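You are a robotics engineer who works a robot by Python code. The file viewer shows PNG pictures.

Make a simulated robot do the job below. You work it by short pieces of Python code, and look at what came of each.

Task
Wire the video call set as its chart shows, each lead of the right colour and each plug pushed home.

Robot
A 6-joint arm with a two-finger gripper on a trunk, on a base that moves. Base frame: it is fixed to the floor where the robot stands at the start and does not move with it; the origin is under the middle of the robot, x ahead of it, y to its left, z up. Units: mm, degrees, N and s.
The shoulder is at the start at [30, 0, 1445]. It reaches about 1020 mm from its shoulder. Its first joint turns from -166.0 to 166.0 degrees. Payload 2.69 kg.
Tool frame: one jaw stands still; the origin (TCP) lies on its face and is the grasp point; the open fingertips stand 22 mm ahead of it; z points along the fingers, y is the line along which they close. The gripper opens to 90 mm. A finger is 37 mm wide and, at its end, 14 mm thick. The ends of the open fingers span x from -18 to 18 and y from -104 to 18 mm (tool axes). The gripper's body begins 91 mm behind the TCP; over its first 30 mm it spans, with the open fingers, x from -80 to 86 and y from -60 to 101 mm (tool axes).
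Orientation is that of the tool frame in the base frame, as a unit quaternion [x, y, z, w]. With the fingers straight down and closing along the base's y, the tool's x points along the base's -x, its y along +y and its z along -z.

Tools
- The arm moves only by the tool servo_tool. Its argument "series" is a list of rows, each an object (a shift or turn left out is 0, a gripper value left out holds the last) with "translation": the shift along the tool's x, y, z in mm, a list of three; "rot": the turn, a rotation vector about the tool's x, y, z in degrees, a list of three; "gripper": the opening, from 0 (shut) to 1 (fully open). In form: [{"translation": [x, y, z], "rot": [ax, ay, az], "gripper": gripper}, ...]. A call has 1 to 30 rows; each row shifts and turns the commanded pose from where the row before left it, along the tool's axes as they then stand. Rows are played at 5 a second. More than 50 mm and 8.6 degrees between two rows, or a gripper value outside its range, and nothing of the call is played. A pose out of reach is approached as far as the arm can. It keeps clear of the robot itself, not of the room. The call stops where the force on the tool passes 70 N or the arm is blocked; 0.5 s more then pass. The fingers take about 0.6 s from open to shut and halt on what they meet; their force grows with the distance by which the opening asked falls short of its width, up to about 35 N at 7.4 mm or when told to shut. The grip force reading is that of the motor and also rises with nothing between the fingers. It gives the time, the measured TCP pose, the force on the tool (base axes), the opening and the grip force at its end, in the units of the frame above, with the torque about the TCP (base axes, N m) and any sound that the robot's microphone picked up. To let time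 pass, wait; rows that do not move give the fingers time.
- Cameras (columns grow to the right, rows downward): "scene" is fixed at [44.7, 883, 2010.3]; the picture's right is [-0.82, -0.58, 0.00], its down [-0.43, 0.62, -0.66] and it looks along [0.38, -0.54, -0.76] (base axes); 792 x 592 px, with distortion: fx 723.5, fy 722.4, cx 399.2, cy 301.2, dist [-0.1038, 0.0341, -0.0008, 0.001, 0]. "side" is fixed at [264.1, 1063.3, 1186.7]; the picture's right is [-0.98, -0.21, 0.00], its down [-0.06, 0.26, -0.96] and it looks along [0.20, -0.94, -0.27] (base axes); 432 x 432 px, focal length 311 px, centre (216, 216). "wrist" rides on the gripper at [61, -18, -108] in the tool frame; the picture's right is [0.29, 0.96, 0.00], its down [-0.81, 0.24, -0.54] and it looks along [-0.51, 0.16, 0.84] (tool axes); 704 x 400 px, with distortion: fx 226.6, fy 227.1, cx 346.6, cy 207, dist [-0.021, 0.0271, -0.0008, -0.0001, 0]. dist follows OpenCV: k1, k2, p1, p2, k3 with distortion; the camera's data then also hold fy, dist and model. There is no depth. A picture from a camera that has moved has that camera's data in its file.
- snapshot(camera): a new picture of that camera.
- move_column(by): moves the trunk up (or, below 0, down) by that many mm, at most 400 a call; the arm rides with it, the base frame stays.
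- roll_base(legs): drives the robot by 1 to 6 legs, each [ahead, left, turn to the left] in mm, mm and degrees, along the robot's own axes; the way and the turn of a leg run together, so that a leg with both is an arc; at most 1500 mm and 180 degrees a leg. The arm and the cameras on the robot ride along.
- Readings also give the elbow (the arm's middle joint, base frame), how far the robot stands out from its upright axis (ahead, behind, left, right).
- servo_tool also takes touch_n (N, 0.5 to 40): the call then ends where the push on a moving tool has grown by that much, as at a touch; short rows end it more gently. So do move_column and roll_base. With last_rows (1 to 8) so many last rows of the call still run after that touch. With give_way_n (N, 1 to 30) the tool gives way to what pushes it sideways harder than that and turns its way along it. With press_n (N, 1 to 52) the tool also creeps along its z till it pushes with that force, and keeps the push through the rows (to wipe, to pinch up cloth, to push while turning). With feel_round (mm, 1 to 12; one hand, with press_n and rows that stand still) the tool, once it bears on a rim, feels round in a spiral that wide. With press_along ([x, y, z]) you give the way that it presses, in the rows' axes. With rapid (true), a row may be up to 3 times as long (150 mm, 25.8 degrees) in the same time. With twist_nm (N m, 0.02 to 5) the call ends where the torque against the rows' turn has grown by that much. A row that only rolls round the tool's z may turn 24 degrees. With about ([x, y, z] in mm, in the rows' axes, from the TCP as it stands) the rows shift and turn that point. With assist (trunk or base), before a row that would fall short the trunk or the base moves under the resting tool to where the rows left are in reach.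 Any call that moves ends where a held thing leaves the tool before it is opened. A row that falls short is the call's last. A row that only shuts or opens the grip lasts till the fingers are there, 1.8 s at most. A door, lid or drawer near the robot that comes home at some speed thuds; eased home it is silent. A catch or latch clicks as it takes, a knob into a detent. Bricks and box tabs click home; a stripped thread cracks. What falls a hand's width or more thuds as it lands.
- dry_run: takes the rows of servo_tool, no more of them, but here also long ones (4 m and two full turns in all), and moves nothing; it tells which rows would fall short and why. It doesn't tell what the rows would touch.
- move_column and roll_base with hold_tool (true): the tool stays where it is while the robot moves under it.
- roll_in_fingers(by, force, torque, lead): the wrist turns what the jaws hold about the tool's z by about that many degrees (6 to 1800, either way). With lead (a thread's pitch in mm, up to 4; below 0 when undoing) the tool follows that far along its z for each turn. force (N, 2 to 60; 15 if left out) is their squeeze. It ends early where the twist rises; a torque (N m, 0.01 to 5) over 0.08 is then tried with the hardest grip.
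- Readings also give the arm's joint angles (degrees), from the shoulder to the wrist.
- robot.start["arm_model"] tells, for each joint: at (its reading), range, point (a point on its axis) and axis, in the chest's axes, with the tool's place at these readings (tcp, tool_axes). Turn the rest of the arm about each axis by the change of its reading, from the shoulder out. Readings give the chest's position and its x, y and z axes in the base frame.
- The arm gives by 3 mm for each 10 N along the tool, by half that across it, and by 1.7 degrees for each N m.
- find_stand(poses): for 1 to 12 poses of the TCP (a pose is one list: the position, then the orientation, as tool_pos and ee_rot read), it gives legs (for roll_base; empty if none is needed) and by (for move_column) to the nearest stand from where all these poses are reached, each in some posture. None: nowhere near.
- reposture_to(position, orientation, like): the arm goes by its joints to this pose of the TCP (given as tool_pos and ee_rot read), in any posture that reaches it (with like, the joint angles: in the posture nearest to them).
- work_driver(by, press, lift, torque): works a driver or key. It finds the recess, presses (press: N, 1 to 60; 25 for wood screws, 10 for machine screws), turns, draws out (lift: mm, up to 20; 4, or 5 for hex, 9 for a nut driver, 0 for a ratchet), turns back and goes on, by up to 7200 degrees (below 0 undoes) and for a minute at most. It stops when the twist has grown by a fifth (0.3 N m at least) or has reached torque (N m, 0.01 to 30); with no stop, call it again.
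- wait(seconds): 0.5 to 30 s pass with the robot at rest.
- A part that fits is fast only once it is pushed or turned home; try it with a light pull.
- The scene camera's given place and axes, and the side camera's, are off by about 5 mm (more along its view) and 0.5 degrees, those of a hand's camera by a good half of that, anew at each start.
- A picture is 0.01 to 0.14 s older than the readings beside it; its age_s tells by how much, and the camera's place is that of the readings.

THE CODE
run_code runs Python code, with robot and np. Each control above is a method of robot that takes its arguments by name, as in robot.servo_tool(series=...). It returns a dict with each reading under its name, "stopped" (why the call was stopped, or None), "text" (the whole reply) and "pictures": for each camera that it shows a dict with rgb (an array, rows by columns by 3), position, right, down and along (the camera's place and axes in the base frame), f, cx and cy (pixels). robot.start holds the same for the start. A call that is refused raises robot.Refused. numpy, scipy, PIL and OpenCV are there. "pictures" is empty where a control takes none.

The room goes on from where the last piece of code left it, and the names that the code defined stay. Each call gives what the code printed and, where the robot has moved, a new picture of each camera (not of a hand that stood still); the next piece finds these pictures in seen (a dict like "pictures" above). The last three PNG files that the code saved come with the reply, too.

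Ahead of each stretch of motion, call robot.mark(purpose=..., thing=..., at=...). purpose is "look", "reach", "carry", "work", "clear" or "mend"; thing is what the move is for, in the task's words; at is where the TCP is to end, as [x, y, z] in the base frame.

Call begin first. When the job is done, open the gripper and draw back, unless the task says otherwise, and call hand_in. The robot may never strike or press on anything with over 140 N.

Request:
begin()

```text
The code runs in /workdir/runs/start0.
clock: 0.0
tool_pos: [83.5, 456.5, 1134.3]
ee_rot: [0.0, 1.0, -0.001, 0.0]
wrist_force: [0.3, 0.9, 0.3]
wrist_torque: [0.01, -0.01, 0.03]
width: 90.0
finger_force: 0.1
joint angles: [-83.4, 42.4, 0.0, 119.6, 0.0, 17.9, 83.3]
elbow: [64.8, 303.0, 1715.7]
trunk travel left (down, up): [-514.0, 26.0]
robot x, y, heading: [1.6, 0.7, 0.0]
stands out: [270.0, 270.0, 570.0, 270.0]
chest position: [0.6, 3.8, 1444.1]
chest axes: [[1.0, 0.0, -0.0007], [0.0, 1.0, -0.0027], [0.0007, 0.0027, 1.0]]
at 0 s; pictures: scene, wrist, side
```

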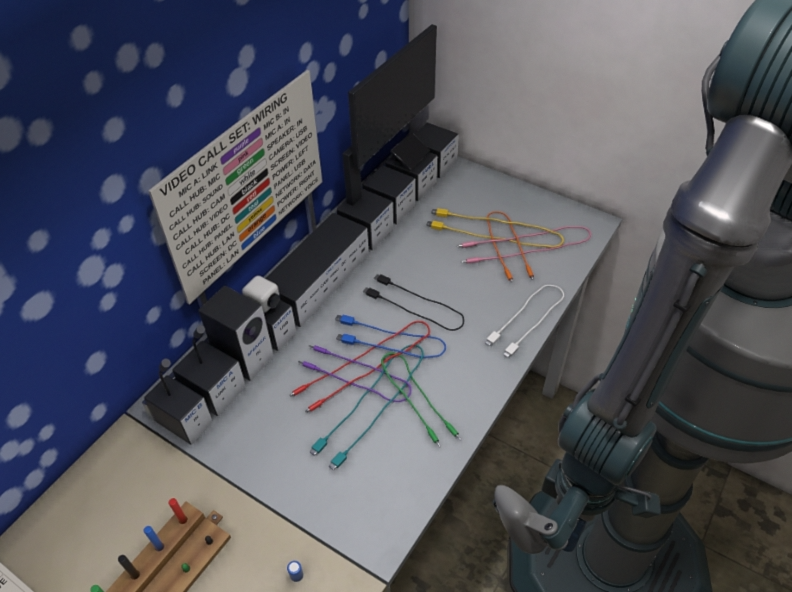

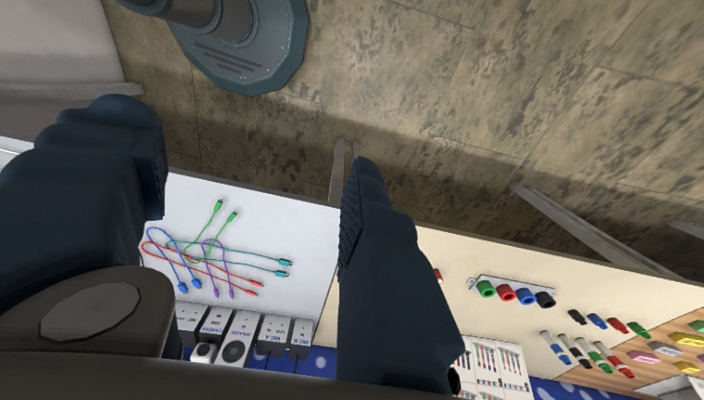

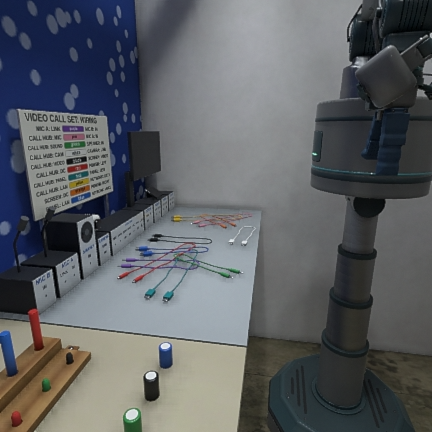

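```python
import json, os
from PIL import Image
s=robot.start
for k,v in s.items():
    if k!='pictures': print(k, v)
for c,p in s['pictures'].items():
    print(c,{k:(v if k!='rgb' else v.shape) for k,v in p.items()})
print(os.getcwd(), os.listdir('.'))
def crop(rgb,box,scale,name):
    im=Image.fromarray(rgb).crop(box); im=im.resize((int(im.width*scale),int(im.height*scale)),Image.LANCZOS); im.save(name); return name
P=s['pictures']
crop(P['scene']['rgb'],(140,50,340,310),5,'a.png')
crop(P['side']['rgb'],(0,90,140,240),7,'b.png')
crop(P['scene']['rgb'],(130,100,480,460),3.5,'c.png')
```

```text
stopped None
text clock: 0.0
tool_pos: [83.5, 456.5, 1134.3]
ee_rot: [0.0, 1.0, -0.001, 0.0]
wrist_force: [0.3, 0.9, 0.3]
wrist_torque: [0.01, -0.01, 0.03]
width: 90.0
finger_force: 0.1
joint angles: [-83.4, 42.4, 0.0, 119.6, 0.0, 17.9, 83.3]
elbow: [64.8, 303.0, 1715.7]
trunk travel left (down, up): [-514.0, 26.0]
robot x, y, heading: [1.6, 0.7, 0.0]
stands out: [270.0, 270.0, 570.0, 270.0]
chest position: [0.6, 3.8, 1444.1]
chest axes: [[1.0, 0.0, -0.0007], [0.0, 1.0, -0.0027], [0.0007, 0.0027, 1.0]]
clock 0.0
tool_pos [83.5, 456.5, 1134.3]
ee_rot [0.0, 1.0, -0.001, 0.0]
wrist_force [0.3, 0.9, 0.3]
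wrist_torque [0.01, -0.01, 0.03]
width 90.0
finger_force 0.1
joint angles [-83.4, 42.4, 0.0, 119.6, 0.0, 17.9, 83.3]
elbow [64.8, 303.0, 1715.7]
trunk travel left (down, up) [-514.0, 26.0]
robot x, y, heading [1.6, 0.7, 0.0]
stands out [270.0, 270.0, 570.0, 270.0]
chest position [0.6, 3.8, 1444.1]
chest axes [[1.0, 0.0, -0.0007], [0.0, 1.0, -0.0027], [0.0007, 0.0027, 1.0]]
arm_model {'at': [-83.37, 42.44, 0.0, 119.57, 0.03, 17.89, 83.34], 'range': [[-164.0, 164.0], [-84.0, 118.0], [0.0, 0.0], [2.0, 147.0], [-164.0, 164.0], [-115.0, 115.0], [-172.0, 172.0]], 'point': [[29.1, -3.5, -172.4], [29.0, -4.0, 0.7], [38.4, 77.4, 90.7], [63.7, 296.1, 274.2], [72.4, 370.5, 172.7], [81.7, 449.3, -69.3], [81.7, 449.6, -139.3]], 'axis': [[0.0007, 0.0027, -1.0], [-0.9933, 0.1154, -0.0004], [0.0, 0.0, 0.0], [-0.9933, 0.1154, -0.0004], [0.0363, 0.3094, -0.9503], [-0.9933, 0.1159, -0.0002], [0.0008, 0.0045, -1.0]], 'slides': [False, False, False, False, False, False, False], 'tcp': [81.8, 450.4, -307.3], 'tool_axes': [[-1.0, 0.0, -0.0008], [0.0, 1.0, 0.0045], [0.0008, 0.0045, -1.0]]}
scene {'position': array([  44.7,  883. , 2010.3]), 'right': array([-0.8176, -0.5758,  0.    ]), 'down': array([-0.435 ,  0.6176, -0.6552]), 'along': array([ 0.3773, -0.5357, -0.7555]), 'f': 723.5, 'cx': 399.2, 'cy': 301.2, 'fy': 722.4, 'dist': array([-0.1038,  0.0341, -0.0008,  0.001 ,  0.    ]), 'model': 'radial', 'age_s': 0.083, 'rgb': (592, 792, 3)}
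wrist {'position': array([  22.1,  437.2, 1241.3]), 'right': array([-0.2872,  0.9579, -0.0014]), 'down': array([0.8096, 0.2436, 0.534 ]), 'along': array([ 0.5118,  0.1523, -0.8455]), 'f': 226.6, 'cx': 346.6, 'cy': 207.0, 'fy': 227.1, 'dist': array([-0.021 ,  0.0271, -0.0008, -0.0001,  0.    ]), 'model': 'radial', 'age_s': 0.093, 'rgb': (400, 704, 3)}
side {'position': array([ 264.1, 1063.3, 1186.7]), 'right': array([-0.9776, -0.2103,  0.    ]), 'down': array([-0.056 ,  0.2604, -0.9639]), 'along': array([ 0.2027, -0.9423, -0.2664]), 'f': 311.4, 'cx': 216.0, 'cy': 216.0, 'age_s': 0.086, 'rgb': (432, 432, 3)}
/workdir/runs/start0 ['now.json', '.link', '.new', '.mark', '.shown', 'printed.txt', 'pics']
at 0 s; pictures: a.png, b.png, c.png
```

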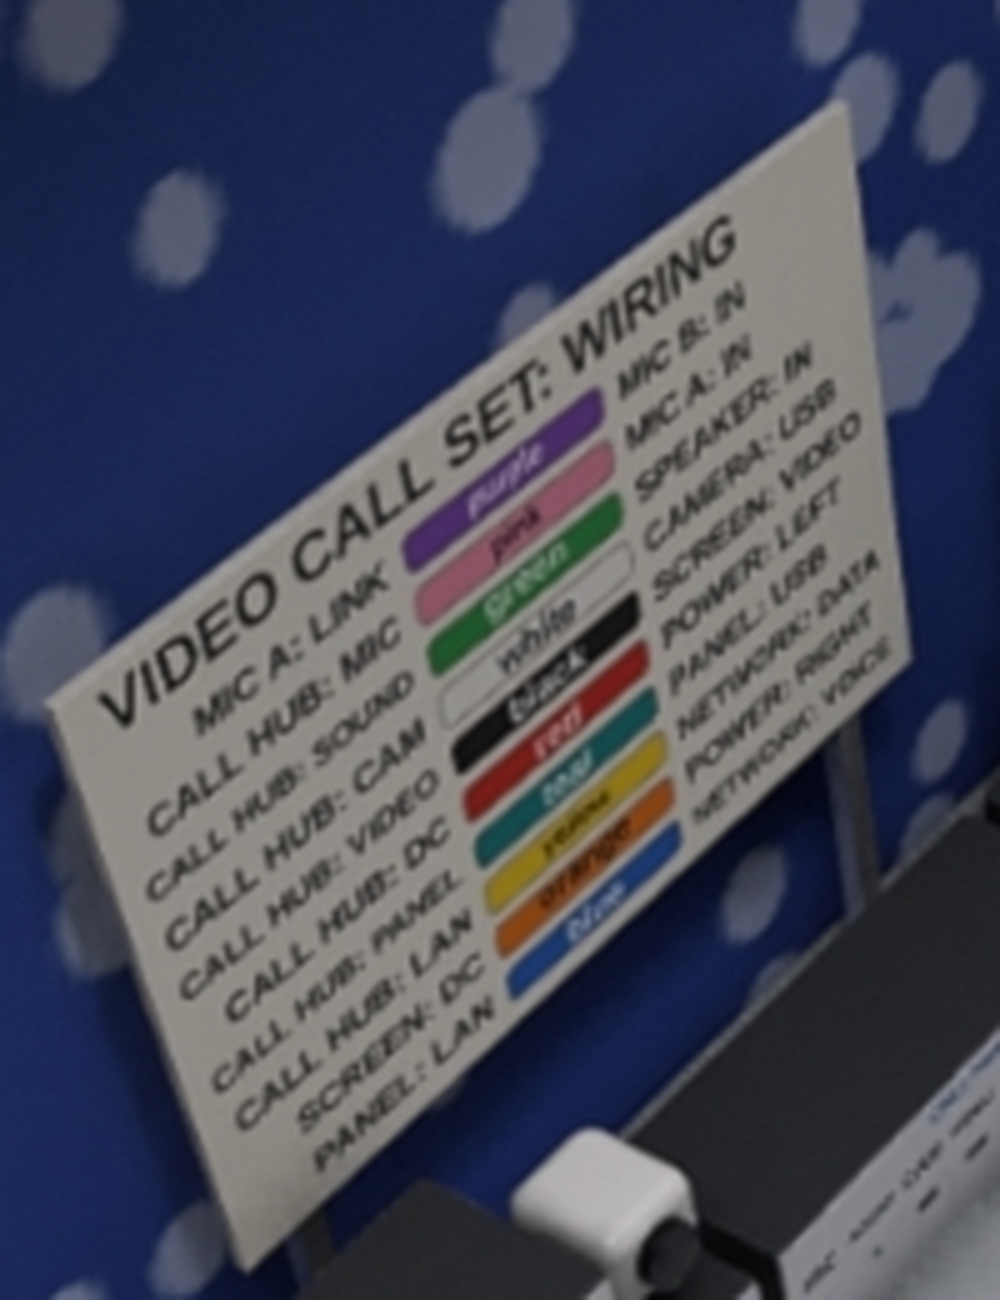

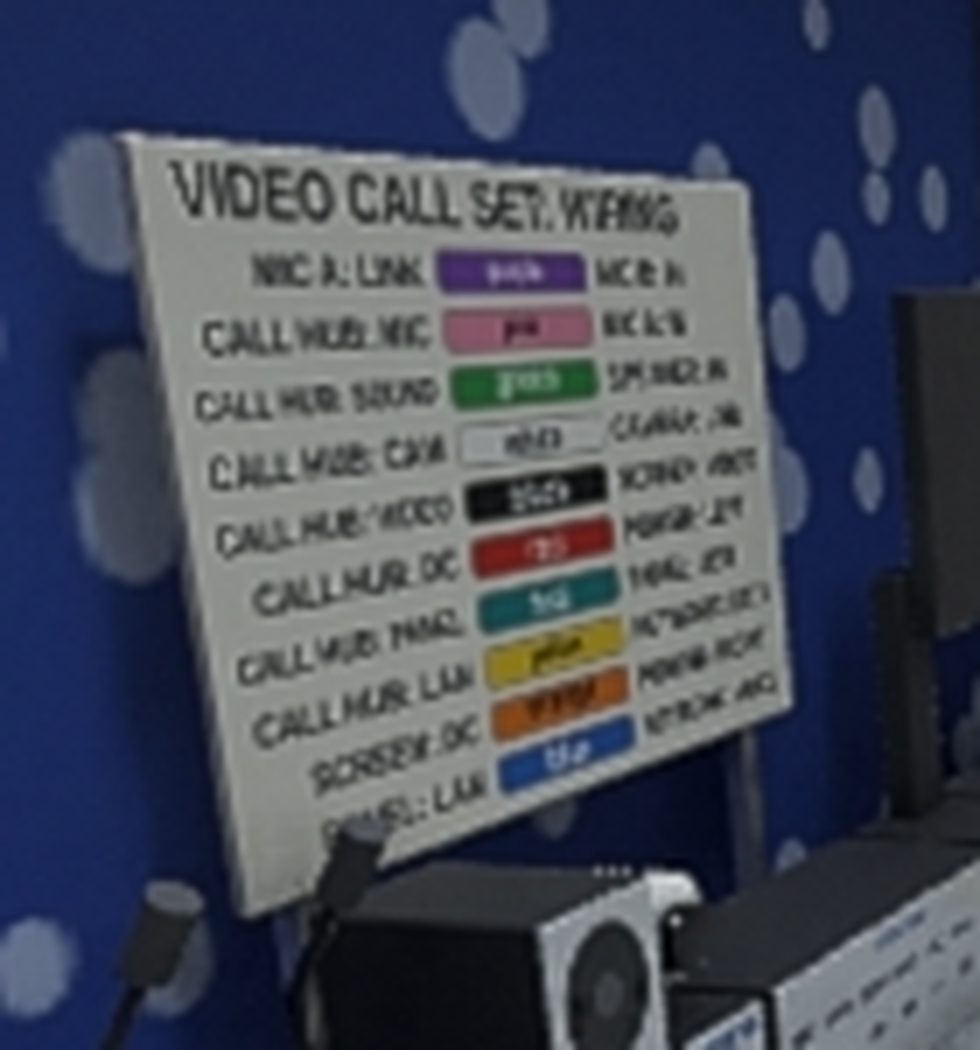

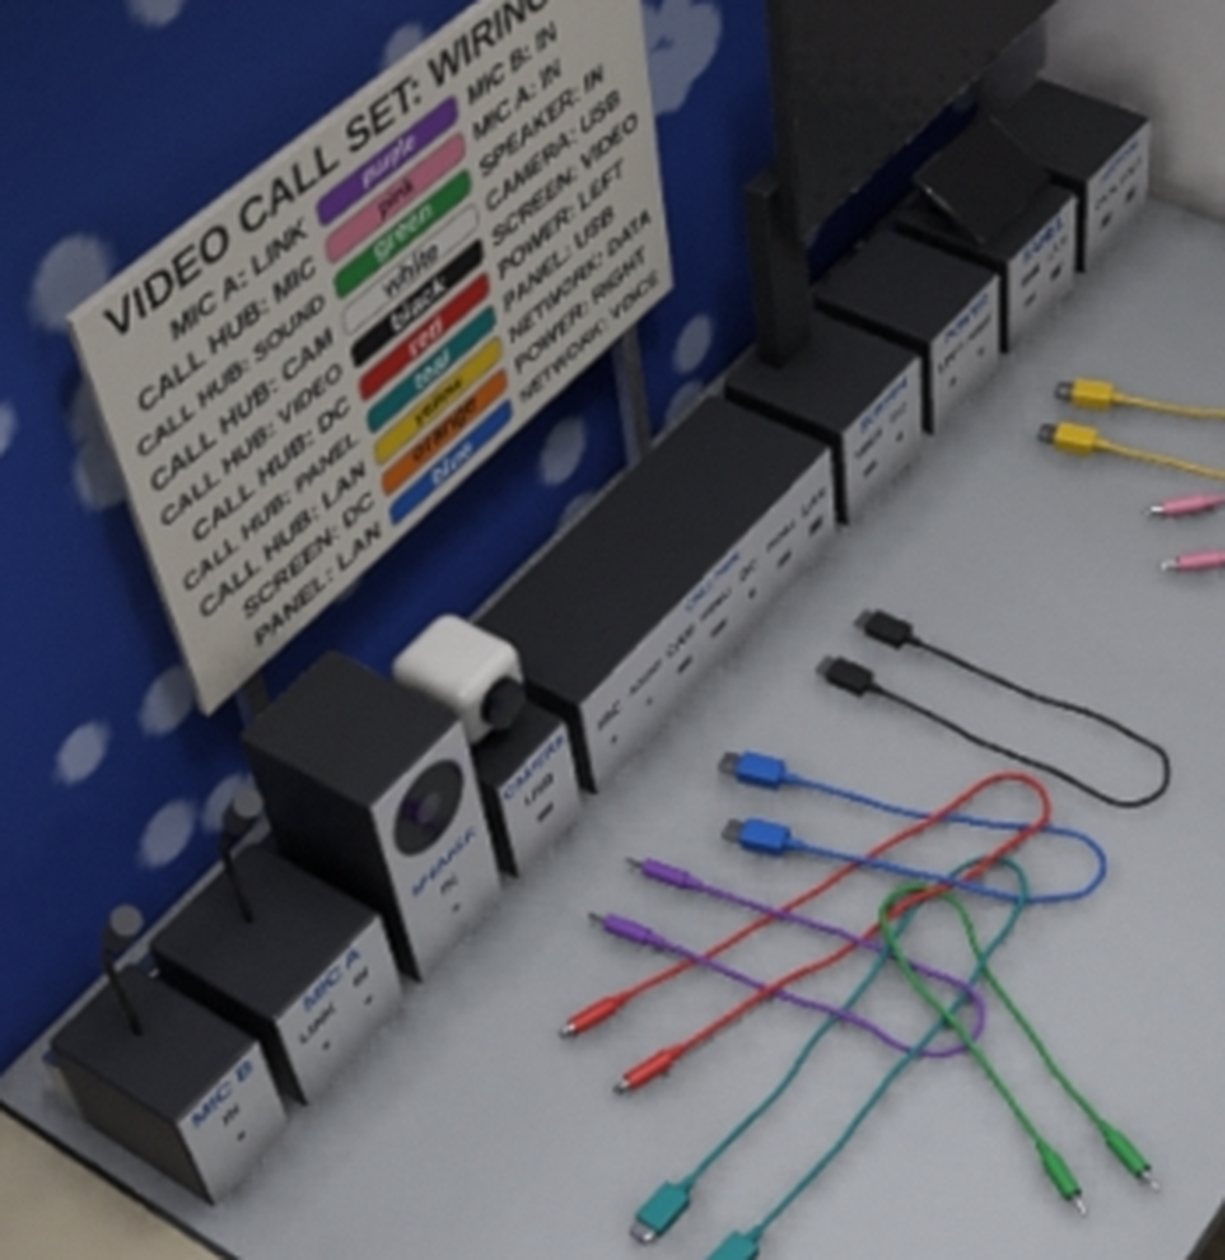

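```python
import cv2
from scipy.spatial.transform import Rotation as Rot
np.set_printoptions(precision=2,suppress=True,linewidth=160)
def Kof(p): return np.array([[p['f'],0,p['cx']],[0,p.get('fy',p['f']),p['cy']],[0,0,1.]])
def Dof(p): return np.array(p.get('dist',np.zeros(5)),float)
def Rof(p):
    R=np.array([p['right'],p['down'],p['along']],float).T
    u,_,vt=np.linalg.svd(R); return u@vt
def ray(p,uv):
    n=cv2.undistortPointsIter(np.array(uv,float).reshape(-1,1,2),Kof(p),Dof(p),None,None,(cv2.TERM_CRITERIA_COUNT|cv2.TERM_CRITERIA_EPS,50,1e-9)).reshape(-1,2)
    d=np.c_[n,np.ones(len(n))]@Rof(p).T
    d/=np.linalg.norm(d,axis=1)[:,None]
    return d if np.ndim(uv)>1 else d[0]
def proj(p,X):
    X=np.array(X,float); Y=(X.reshape(-1,3)-p['position'])@Rof(p)
    x=Y[:,0]/Y[:,2]; y=Y[:,1]/Y[:,2]; k1,k2,p1,p2,k3=Dof(p); r2=x*x+y*y
    s=1+k1*r2+k2*r2**2+k3*r2**3
    xd=x*s+2*p1*x*y+p2*(r2+2*x*x); yd=y*s+p1*(r2+2*y*y)+2*p2*x*y
    K=Kof(p); uv=np.c_[K[0,0]*xd+K[0,2],K[1,1]*yd+K[1,2]]
    return uv.reshape(X.shape[:-1]+(2,))
def onplane(p,uv,ax,val):
    d=ray(p,uv); o=np.array(p['position'])
    t=(val-o[ax])/d[...,ax]
    return o+d*np.asarray(t)[...,None]
def tri(obs):
    A=np.zeros((3,3));b=np.zeros(3)
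    for p,uv in obs:
        d=ray(p,uv); M=np.eye(3)-np.outer(d,d); A+=M; b+=M@p['position']
    X=np.linalg.solve(A,b)
    return X,[np.round(proj(p,X)-uv,1) for p,uv in obs]
from PIL import ImageDraw
def zoom(rgb,box,scale,name,step=10,marks=None,gain=1.0,gamma=1.0):
    a=np.clip(255*(np.clip(rgb.astype(float)*gain,0,255)/255)**gamma,0,255).astype(np.uint8)
    im=Image.fromarray(a).crop(box); im=im.resize((int(im.width*scale),int(im.height*scale)),Image.BICUBIC)
    d=ImageDraw.Draw(im)
    x0,y0,x1,y1=box
    for x in range((x0//step+1)*step,x1,step):
        X=(x-x0+0.5)*scale; d.line([(X,0),(X,8)],fill=(255,255,0)); d.text((X+2,8),str(x),fill=(255,255,0))
    for y in range((y0//step+1)*step,y1,step):
        Y=(y-y0+0.5)*scale; d.line([(0,Y),(8,Y)],fill=(255,255,0)); d.text((10,Y-5),str(y),fill=(255,255,0))
    if marks is not None:
        for u,v in np.array(marks).reshape(-1,2):
            X=(u-x0+0.5)*scale;Y=(v-y0+0.5)*scale
            d.line([(X-5,Y),(X+5,Y)],fill=(255,0,255)); d.line([(X,Y-5),(X,Y+5)],fill=(255,0,255))
    im.save(name)
P0=P
zoom(P['scene']['rgb'],(280,260,490,480),6,'a.png')
zoom(P['scene']['rgb'],(410,180,610,370),6,'b.png')
zoom(P['side']['rgb'],(90,180,280,320),7,'c.png')
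print(os.listdir('pics'))
```

```text
['001_scene.png', '000_scene.png', '000_wrist.json', '000_scene.json', '001_wrist.json', '001_side.png', '001_side.json', '001_wrist.png', '000_wrist.png', '000_side.json', '001_scene.json', '000_side.png']
at 0 s; pictures: a.png, b.png, c.png
```

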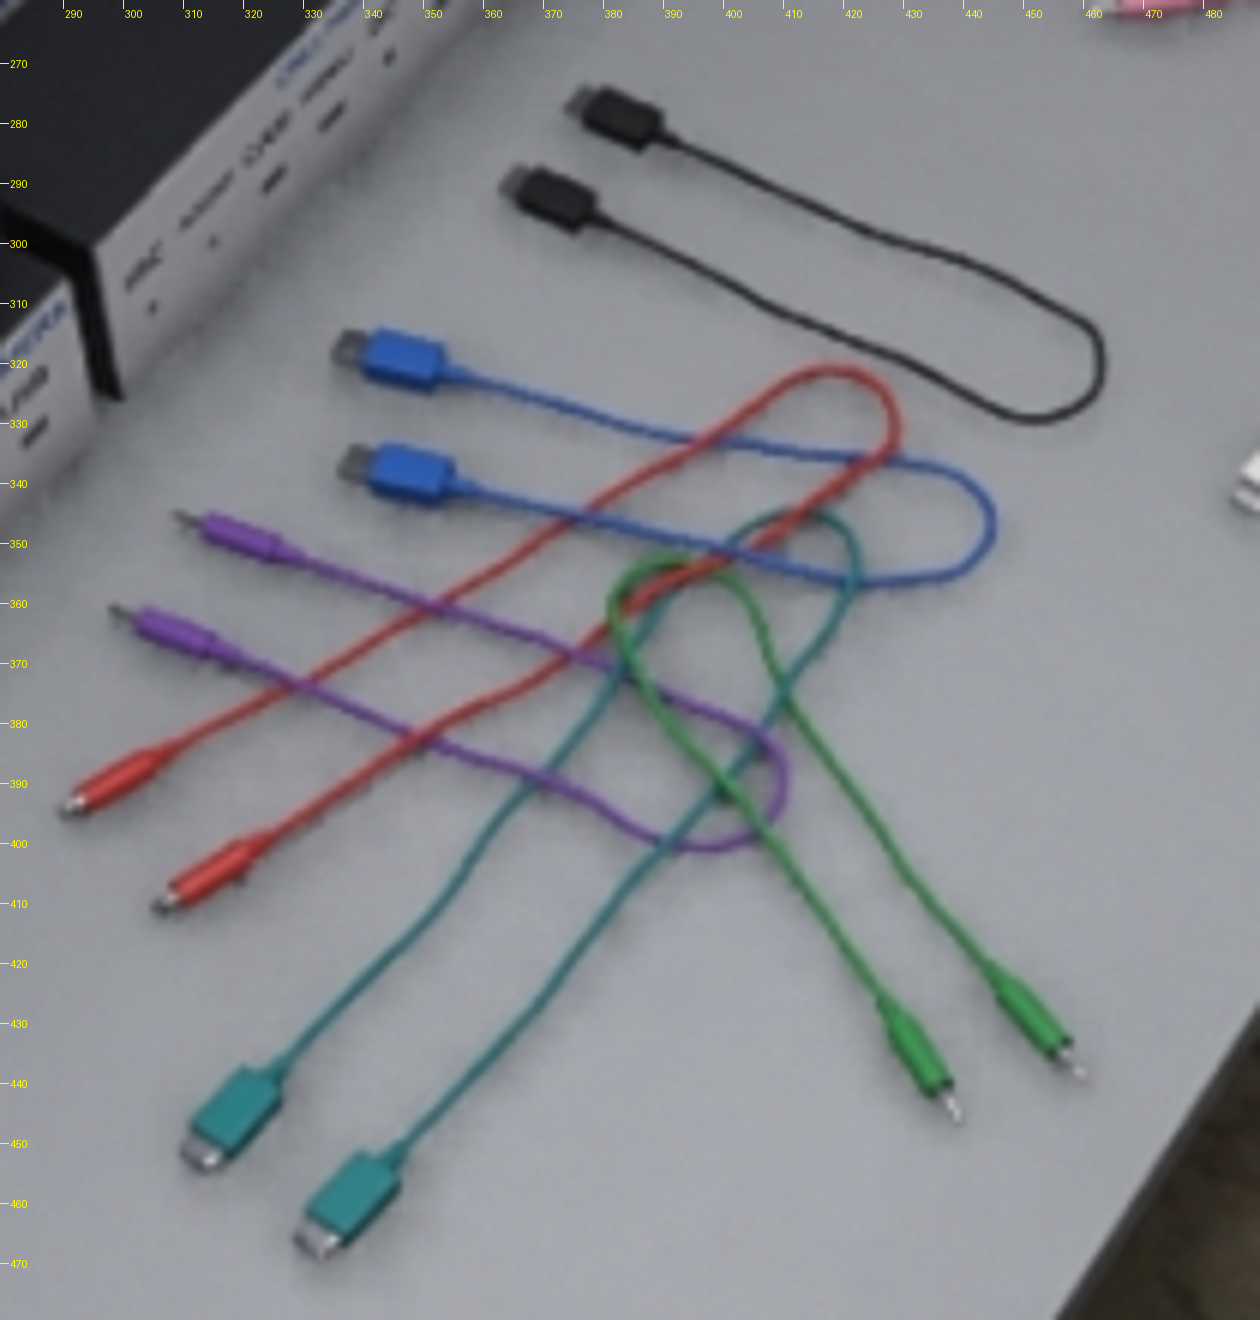

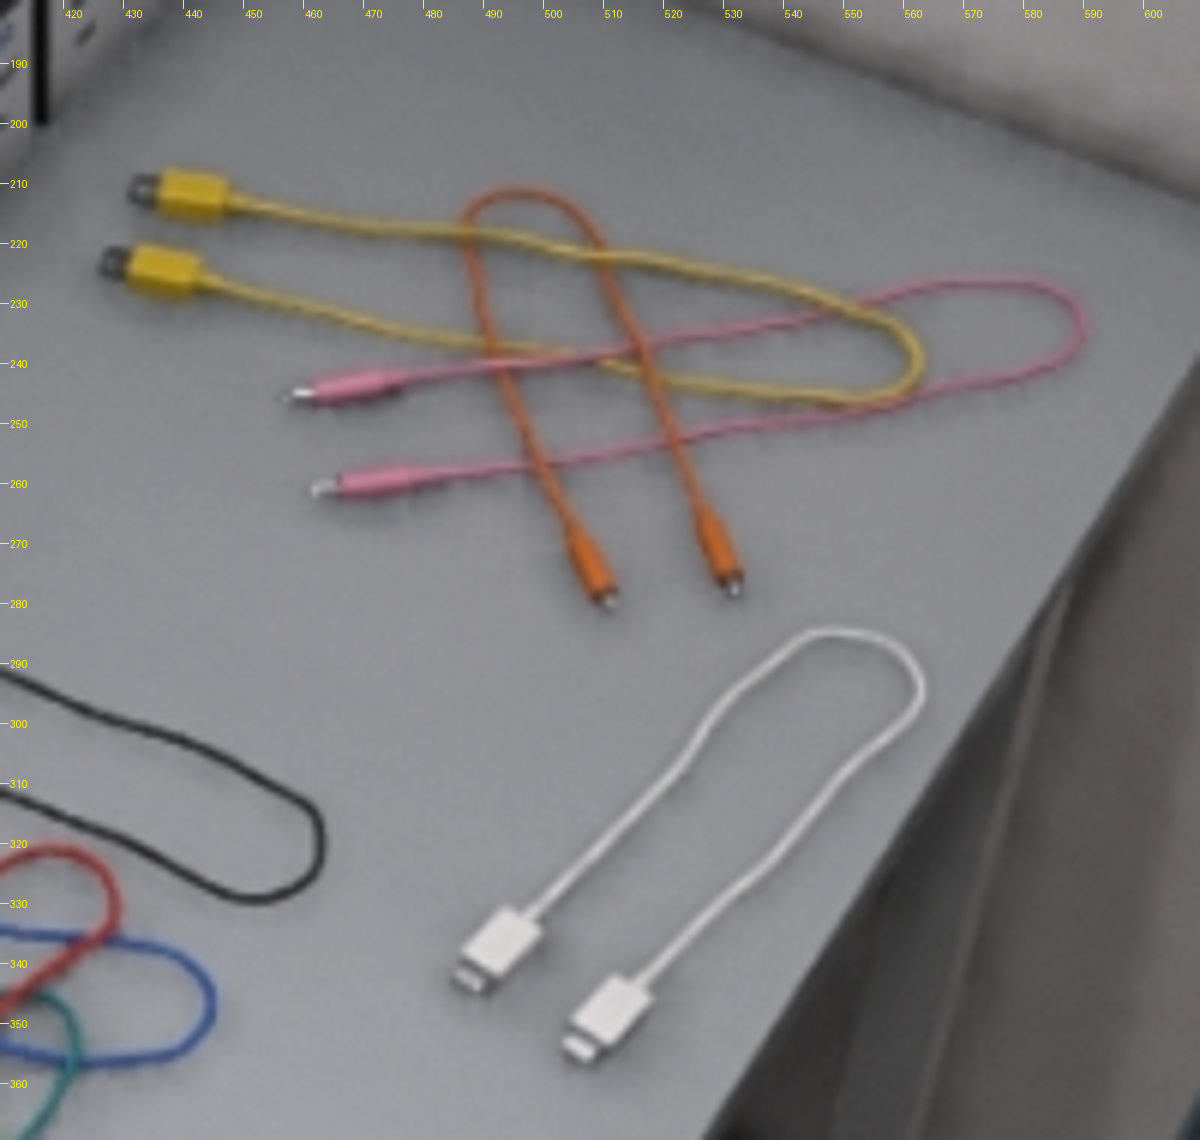

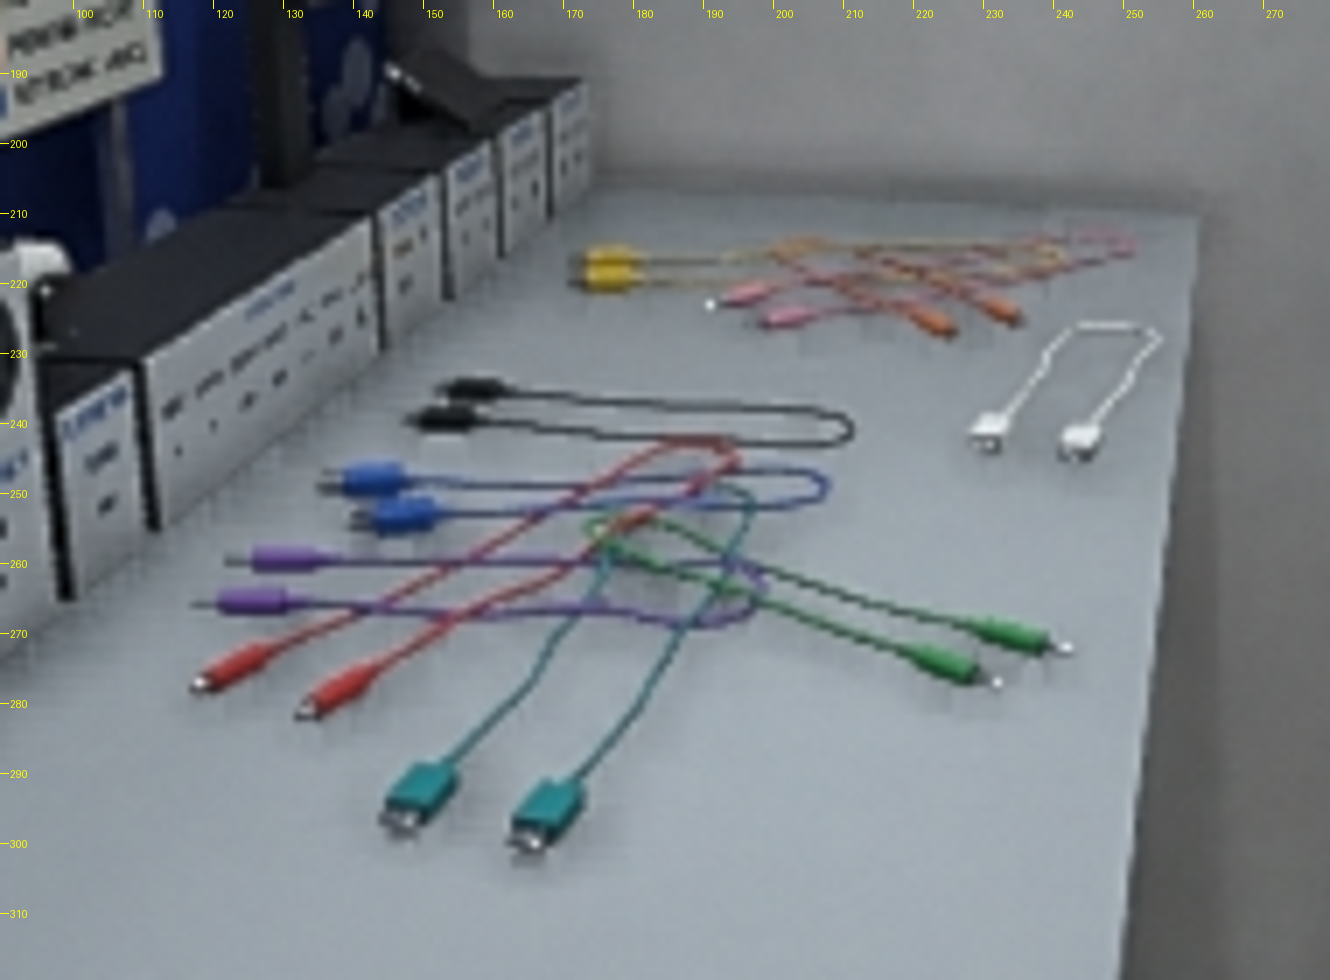

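```python
def z2(X,Y,x0,y0,s): return (x0+X/s-0.5,y0+Y/s-0.5)
A=lambda X,Y:z2(X,Y,280,260,6); B=lambda X,Y:z2(X,Y,410,180,6); C=lambda X,Y:z2(X,Y,90,180,7)
obs0={'black1':(A(623,118),C(475,389)),'black2':(A(556,198),C(447,419)),'blue1':(A(403,360),C(372,480)),'blue2':(A(412,473),C(403,516)),
'purple1':(A(240,537),C(280,559)),'purple2':(A(176,636),C(250,601)),'red1':(A(118,779),C(232,668)),'red2':(A(213,872),C(335,694)),
'teal1':(A(235,1110),C(421,789)),'teal2':(A(352,1196),C(549,807)),'green1':(A(921,1056),C(952,665)),'green2':(A(1035,1020),C(1020,637)),
'yellow1':(B(193,195),C(610,257)),'yellow2':(B(165,271),C(608,279)),'white1':(B(502,946),C(990,428)),'white2':(B(612,1013),C(1080,438)),
'orange1':(B(592,570),C(936,325)),'orange2':(B(720,553),C(1003,312)),'pink1':(B(350,386),C(744,294)),'pink2':(B(376,482),C(785,317))}
for k,(a,c) in obs0.items():
    X,e=tri([(P0['scene'],np.array(a)),(P0['side'],np.array(c))]); print(k,X,e)
def topview(p,z,xr=(300,860),yr=(-800,560),s=1.0,name='top.png',gain=1.0,grid=50):
    # picture: up=+x, left=+y
    xs=np.arange(xr[1],xr[0],-1/s); ys=np.arange(yr[1],yr[0],-1/s)
    Yg,Xg=np.meshgrid(ys,xs); W=np.stack([Xg,Yg,np.full_like(Xg,z)],-1)
    uv=proj(p,W).astype(np.float32)
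    Yc=(W-p['position'])@Rof(p)
    bad=(Yc[...,2]<1)|(np.hypot(Yc[...,0],Yc[...,1])>2.0*Yc[...,2]); uv[bad]=-10
    im=cv2.remap(p['rgb'],uv[...,0],uv[...,1],cv2.INTER_CUBIC)
    im=Image.fromarray(np.clip(im*gain,0,255).astype(np.uint8)); d=ImageDraw.Draw(im)
    for x in range(int(np.ceil(xr[0]/grid))*grid,int(xr[1]),grid):
        v=(xr[1]-x)*s; d.line([(0,v),(8,v)],fill=(255,255,0)); d.text((10,v-5),str(x),fill=(255,255,0))
        for y in range(int(np.ceil(yr[0]/grid))*grid,int(yr[1]),grid):
            u=(yr[1]-y)*s; d.point((u,v),fill=(255,0,0)); d.point((u+1,v),fill=(255,0,0));d.point((u,v+1),fill=(255,0,0));d.point((u+1,v+1),fill=(255,0,0))
    for y in range(int(np.ceil(yr[0]/grid))*grid,int(yr[1]),grid):
        u=(yr[1]-y)*s; d.line([(u,0),(u,8)],fill=(255,255,0)); d.text((u-8,10),str(y),fill=(255,255,0))
    if name: im.save(name)
    return im
zoom(P0['wrist']['rgb'],(130,170,350,380),6,'a.png')
```

```text
black1 [726.67 -15.92 789.93] [array([-1.5, -0.7]), array([1. , 0.3])]
black2 [723.5   31.17 789.02] [array([-1.5, -0.7]), array([1. , 0.2])]
blue1 [721.02 128.57 791.35] [array([-1.7, -0.7]), array([1.2, 0.3])]
blue2 [686.84 167.67 790.77] [array([-1.8, -0.8]), array([1.3, 0.3])]
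purple1 [719.95 225.34 790.03] [array([-2.2, -0.8]), array([1.6, 0.3])]
purple2 [709.97 272.32 791.29] [array([-2.1, -0.8]), array([1.6, 0.3])]
red1 [688.77 328.51 788.9 ] [array([-2.1, -0.8]), array([1.6, 0.3])]
red2 [639.63 337.63 787.01] [array([-2. , -0.8]), array([1.5, 0.3])]
teal1 [574.7  404.08 789.11] [array([-1.6, -0.8]), array([1.3, 0.3])]
teal2 [524.98 406.48 789.07] [array([-1.5, -0.8]), array([1.3, 0.3])]
green1 [406.81 258.82 786.05] [array([-1.1, -0.8]), array([0.8, 0.3])]
green2 [383.82 226.14 785.75] [array([-1. , -0.7]), array([0.8, 0.3])]
yellow1 [ 739.92 -282.66  793.31] [array([-1.3, -0.7]), array([0.8, 0.2])]
yellow2 [ 725.98 -239.46  790.77] [array([-1.5, -0.7]), array([0.9, 0.2])]
white1 [435.38 -16.17 788.73] [array([-1.6, -1.1]), array([1.1, 0.3])]
white2 [387.6  -12.97 788.13] [array([-1.4, -1. ]), array([0.9, 0.3])]
orange1 [ 500.09 -197.38  786.94] [array([-1.3, -0.8]), array([0.8, 0.2])]
orange2 [ 464.17 -234.66  786.44] [array([-1.3, -0.9]), array([0.8, 0.2])]
pink1 [ 629.63 -226.8   789.99] [array([-1.7, -0.9]), array([1. , 0.3])]
pink2 [ 593.   -187.95  788.78] [array([-1.5, -0.8]), array([0.9, 0.3])]
at 0 s; pictures: a.png
```

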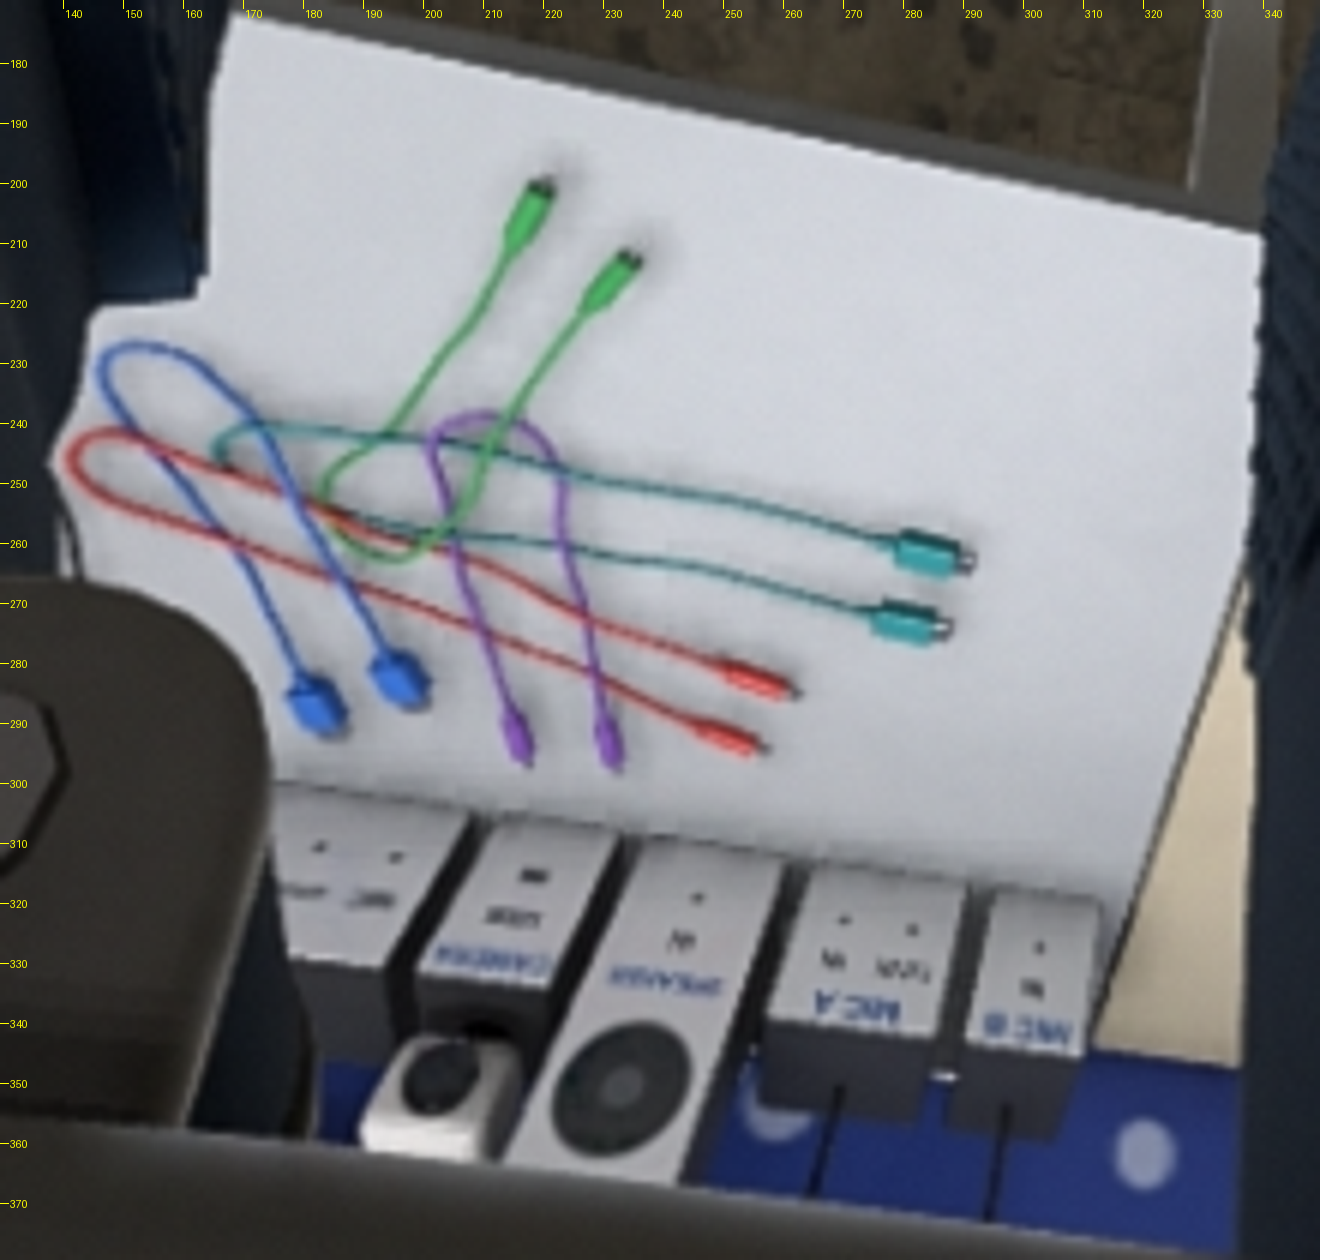

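```python
D=lambda X,Y:z2(X,Y,130,170,6)
w0={'green2':D(528,215),'green1':D(610,280),'teal2':D(928,556),'teal1':D(906,623),'red2':D(758,682),'red1':D(731,738),'purple1':D(518,736),'purple2':D(608,742),'blue1':D(317,705),'blue2':D(400,678)}
for k,w in w0.items():
    X,e=tri([(P0['scene'],np.array(obs0[k][0])),(P0['side'],np.array(obs0[k][1])),(P0['wrist'],np.array(w))]); print(k,X,e)
topview(P0['scene'],785,xr=(300,960),yr=(-620,560),s=1.2,name='a.png')
def frontview(p,x,yr=(-620,560),zr=(760,960),s=1.3,name='f.png',gain=1.0,grid=50):
    zs=np.arange(zr[1],zr[0],-1/s); ys=np.arange(yr[1],yr[0],-1/s)
    Yg,Zg=np.meshgrid(ys,zs); W=np.stack([np.full_like(Yg,x),Yg,Zg],-1)
    uv=proj(p,W).astype(np.float32)
    Yc=(W-p['position'])@Rof(p)
    bad=(Yc[...,2]<1)|(np.hypot(Yc[...,0],Yc[...,1])>2.0*Yc[...,2]); uv[bad]=-10
    im=cv2.remap(p['rgb'],uv[...,0],uv[...,1],cv2.INTER_CUBIC)
    im=Image.fromarray(np.clip(im*gain,0,255).astype(np.uint8)); d=ImageDraw.Draw(im)
    for z in range(int(np.ceil(zr[0]/grid))*grid,int(zr[1]),grid):
        v=(zr[1]-z)*s; d.line([(0,v),(8,v)],fill=(255,255,0)); d.text((10,v-5),str(z),fill=(255,255,0))
    for y in range(int(np.ceil(yr[0]/grid))*grid,int(yr[1]),grid):
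        u=(yr[1]-y)*s; d.line([(u,0),(u,8)],fill=(255,255,0)); d.text((u-8,10),str(y),fill=(255,255,0))
    if name: im.save(name)
    return im
def vstack(ims,name):
    W=max(i.width for i in ims);H=sum(i.height for i in ims);o=Image.new('RGB',(W,H));y=0
    for i in ims:o.paste(i,(0,y));y+=i.height
    o.save(name)
def hstack(ims,name):
    W=sum(i.width for i in ims);H=max(i.height for i in ims);o=Image.new('RGB',(W,H));x=0
    for i in ims:o.paste(i,(x,0));x+=i.width
    o.save(name)
vstack([frontview(P0['scene'],815,yr=(-40,540),s=2.5,name=None,gain=1.4,zr=(760,900)),frontview(P0['scene'],815,yr=(-580,0),s=2.5,name=None,gain=1.6,zr=(760,900)),frontview(P0['wrist'],815,yr=(-40,540),s=2.5,name=None,zr=(760,900))],'b.png')
```

```text
green2 [384.   223.92 784.05] [array([-0.5, -1.1]), array([0.8, 0.5]), array([0.4, 0.3])]
green1 [407.16 256.17 783.94] [array([-0.5, -1.3]), array([0.9, 0.5]), array([0.4, 0.3])]
teal2 [525.8  404.04 786.14] [array([-1. , -1.2]), array([1.3, 0.9]), array([0.1, 0.5])]
teal1 [576.19 400.64 785.16] [array([-0.9, -1.4]), array([1.4, 1. ]), array([0.2, 0.5])]
red2 [641.1  334.69 784.44] [array([-1.5, -1.5]), array([1.6, 0.7]), array([0.4, 0.2])]
red1 [690.82 324.7  785.1 ] [array([-1.4, -1.5]), array([1.7, 0.9]), array([0.3, 0.4])]
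purple1 [723.33 218.38 784.28] [array([-1.1, -2.1]), array([1.7, 1.1]), array([0.7, 0.6])]
purple2 [714.04 264.44 784.65] [array([-0.9, -2.4]), array([1.8, 1.2]), array([0.9, 0.6])]
blue1 [724.   121.39 786.01] [array([-0.6, -1.8]), array([1.3, 0.9]), array([0.8, 0.7])]
blue2 [688.96 162.42 786.59] [array([-1. , -1.6]), array([1.4, 0.8]), array([0.5, 0.5])]
at 0 s; pictures: a.png, b.png
```

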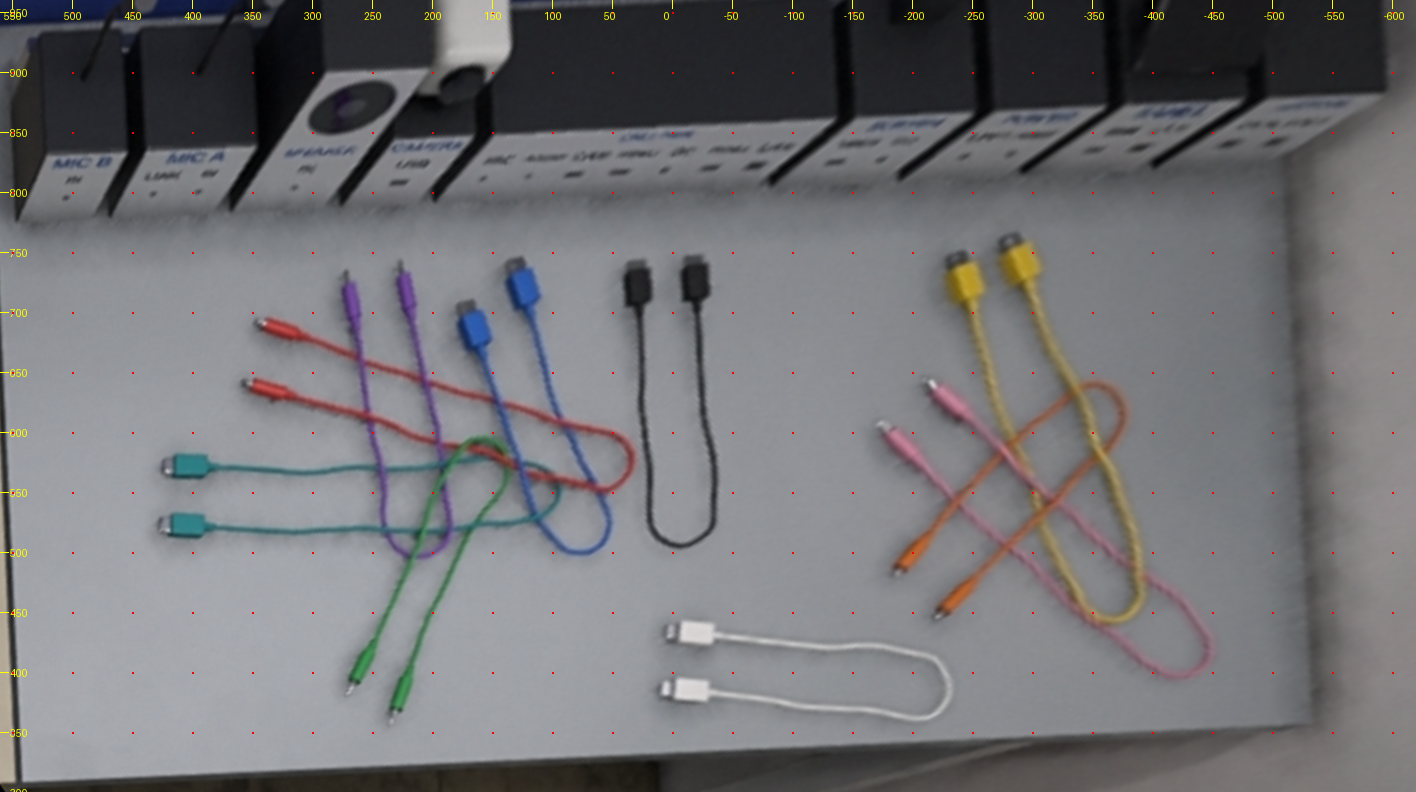

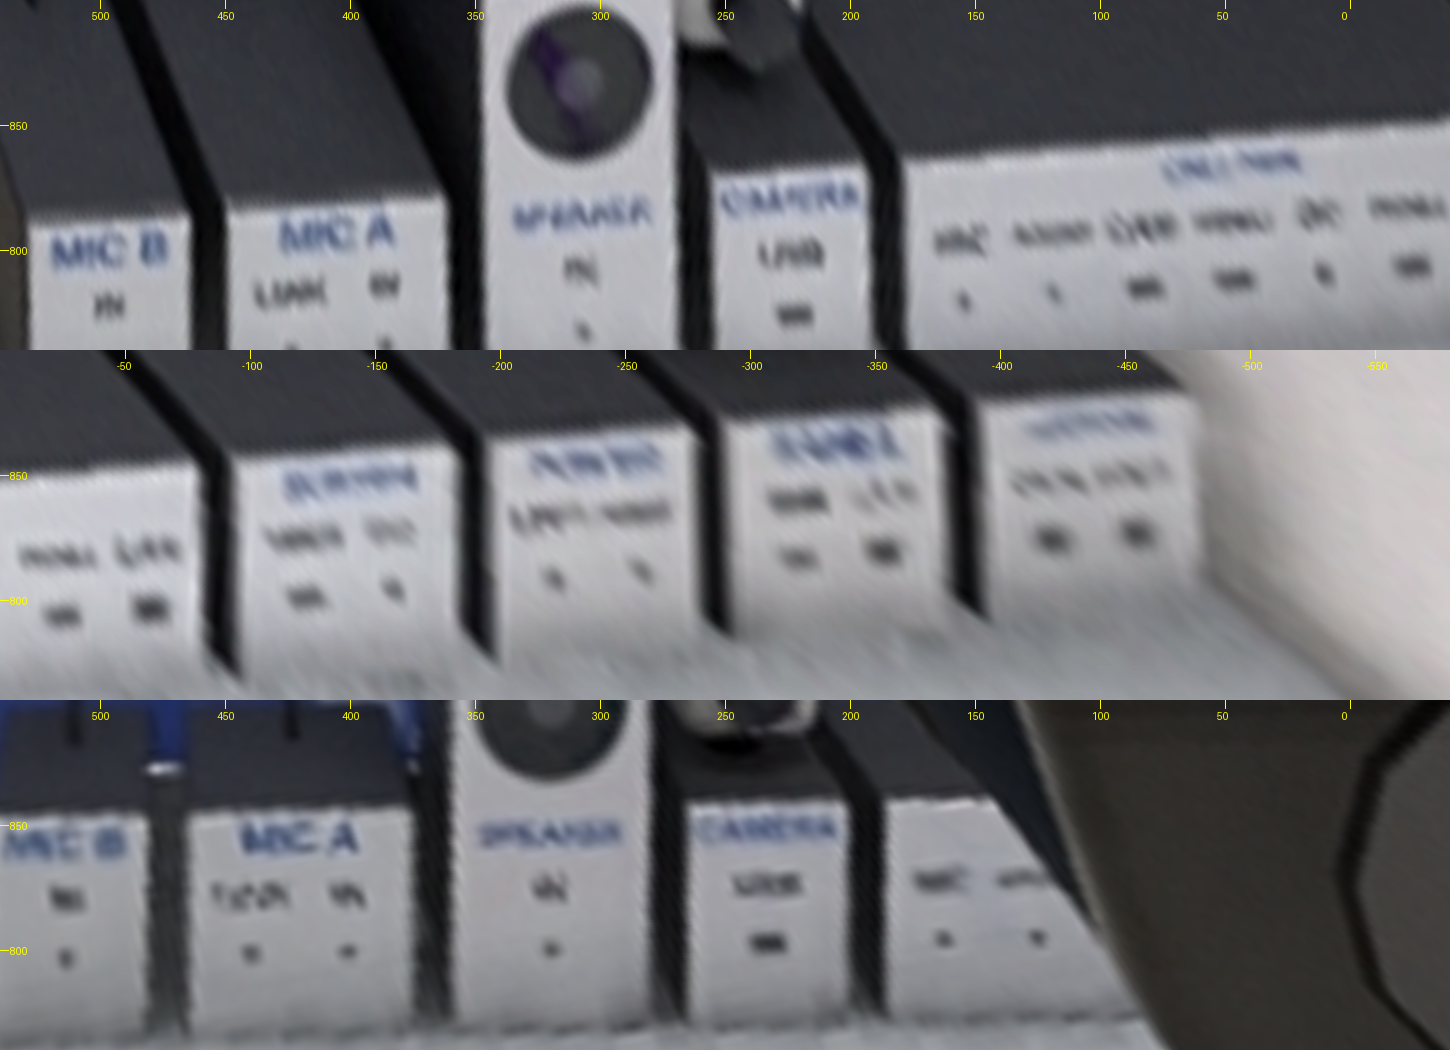

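```python
zoom(P0['wrist']['rgb'],(0,0,704,400),2,'a.png',step=50,gamma=0.55)
zoom(P0['scene']['rgb'],(470,380,690,592),5,'b.png',step=20,gamma=0.6)
zoom(P0['side']['rgb'],(330,0,432,200),6,'c.png',step=20,gamma=0.6)
```

```text
at 0 s; pictures: a.png, b.png, c.png
```

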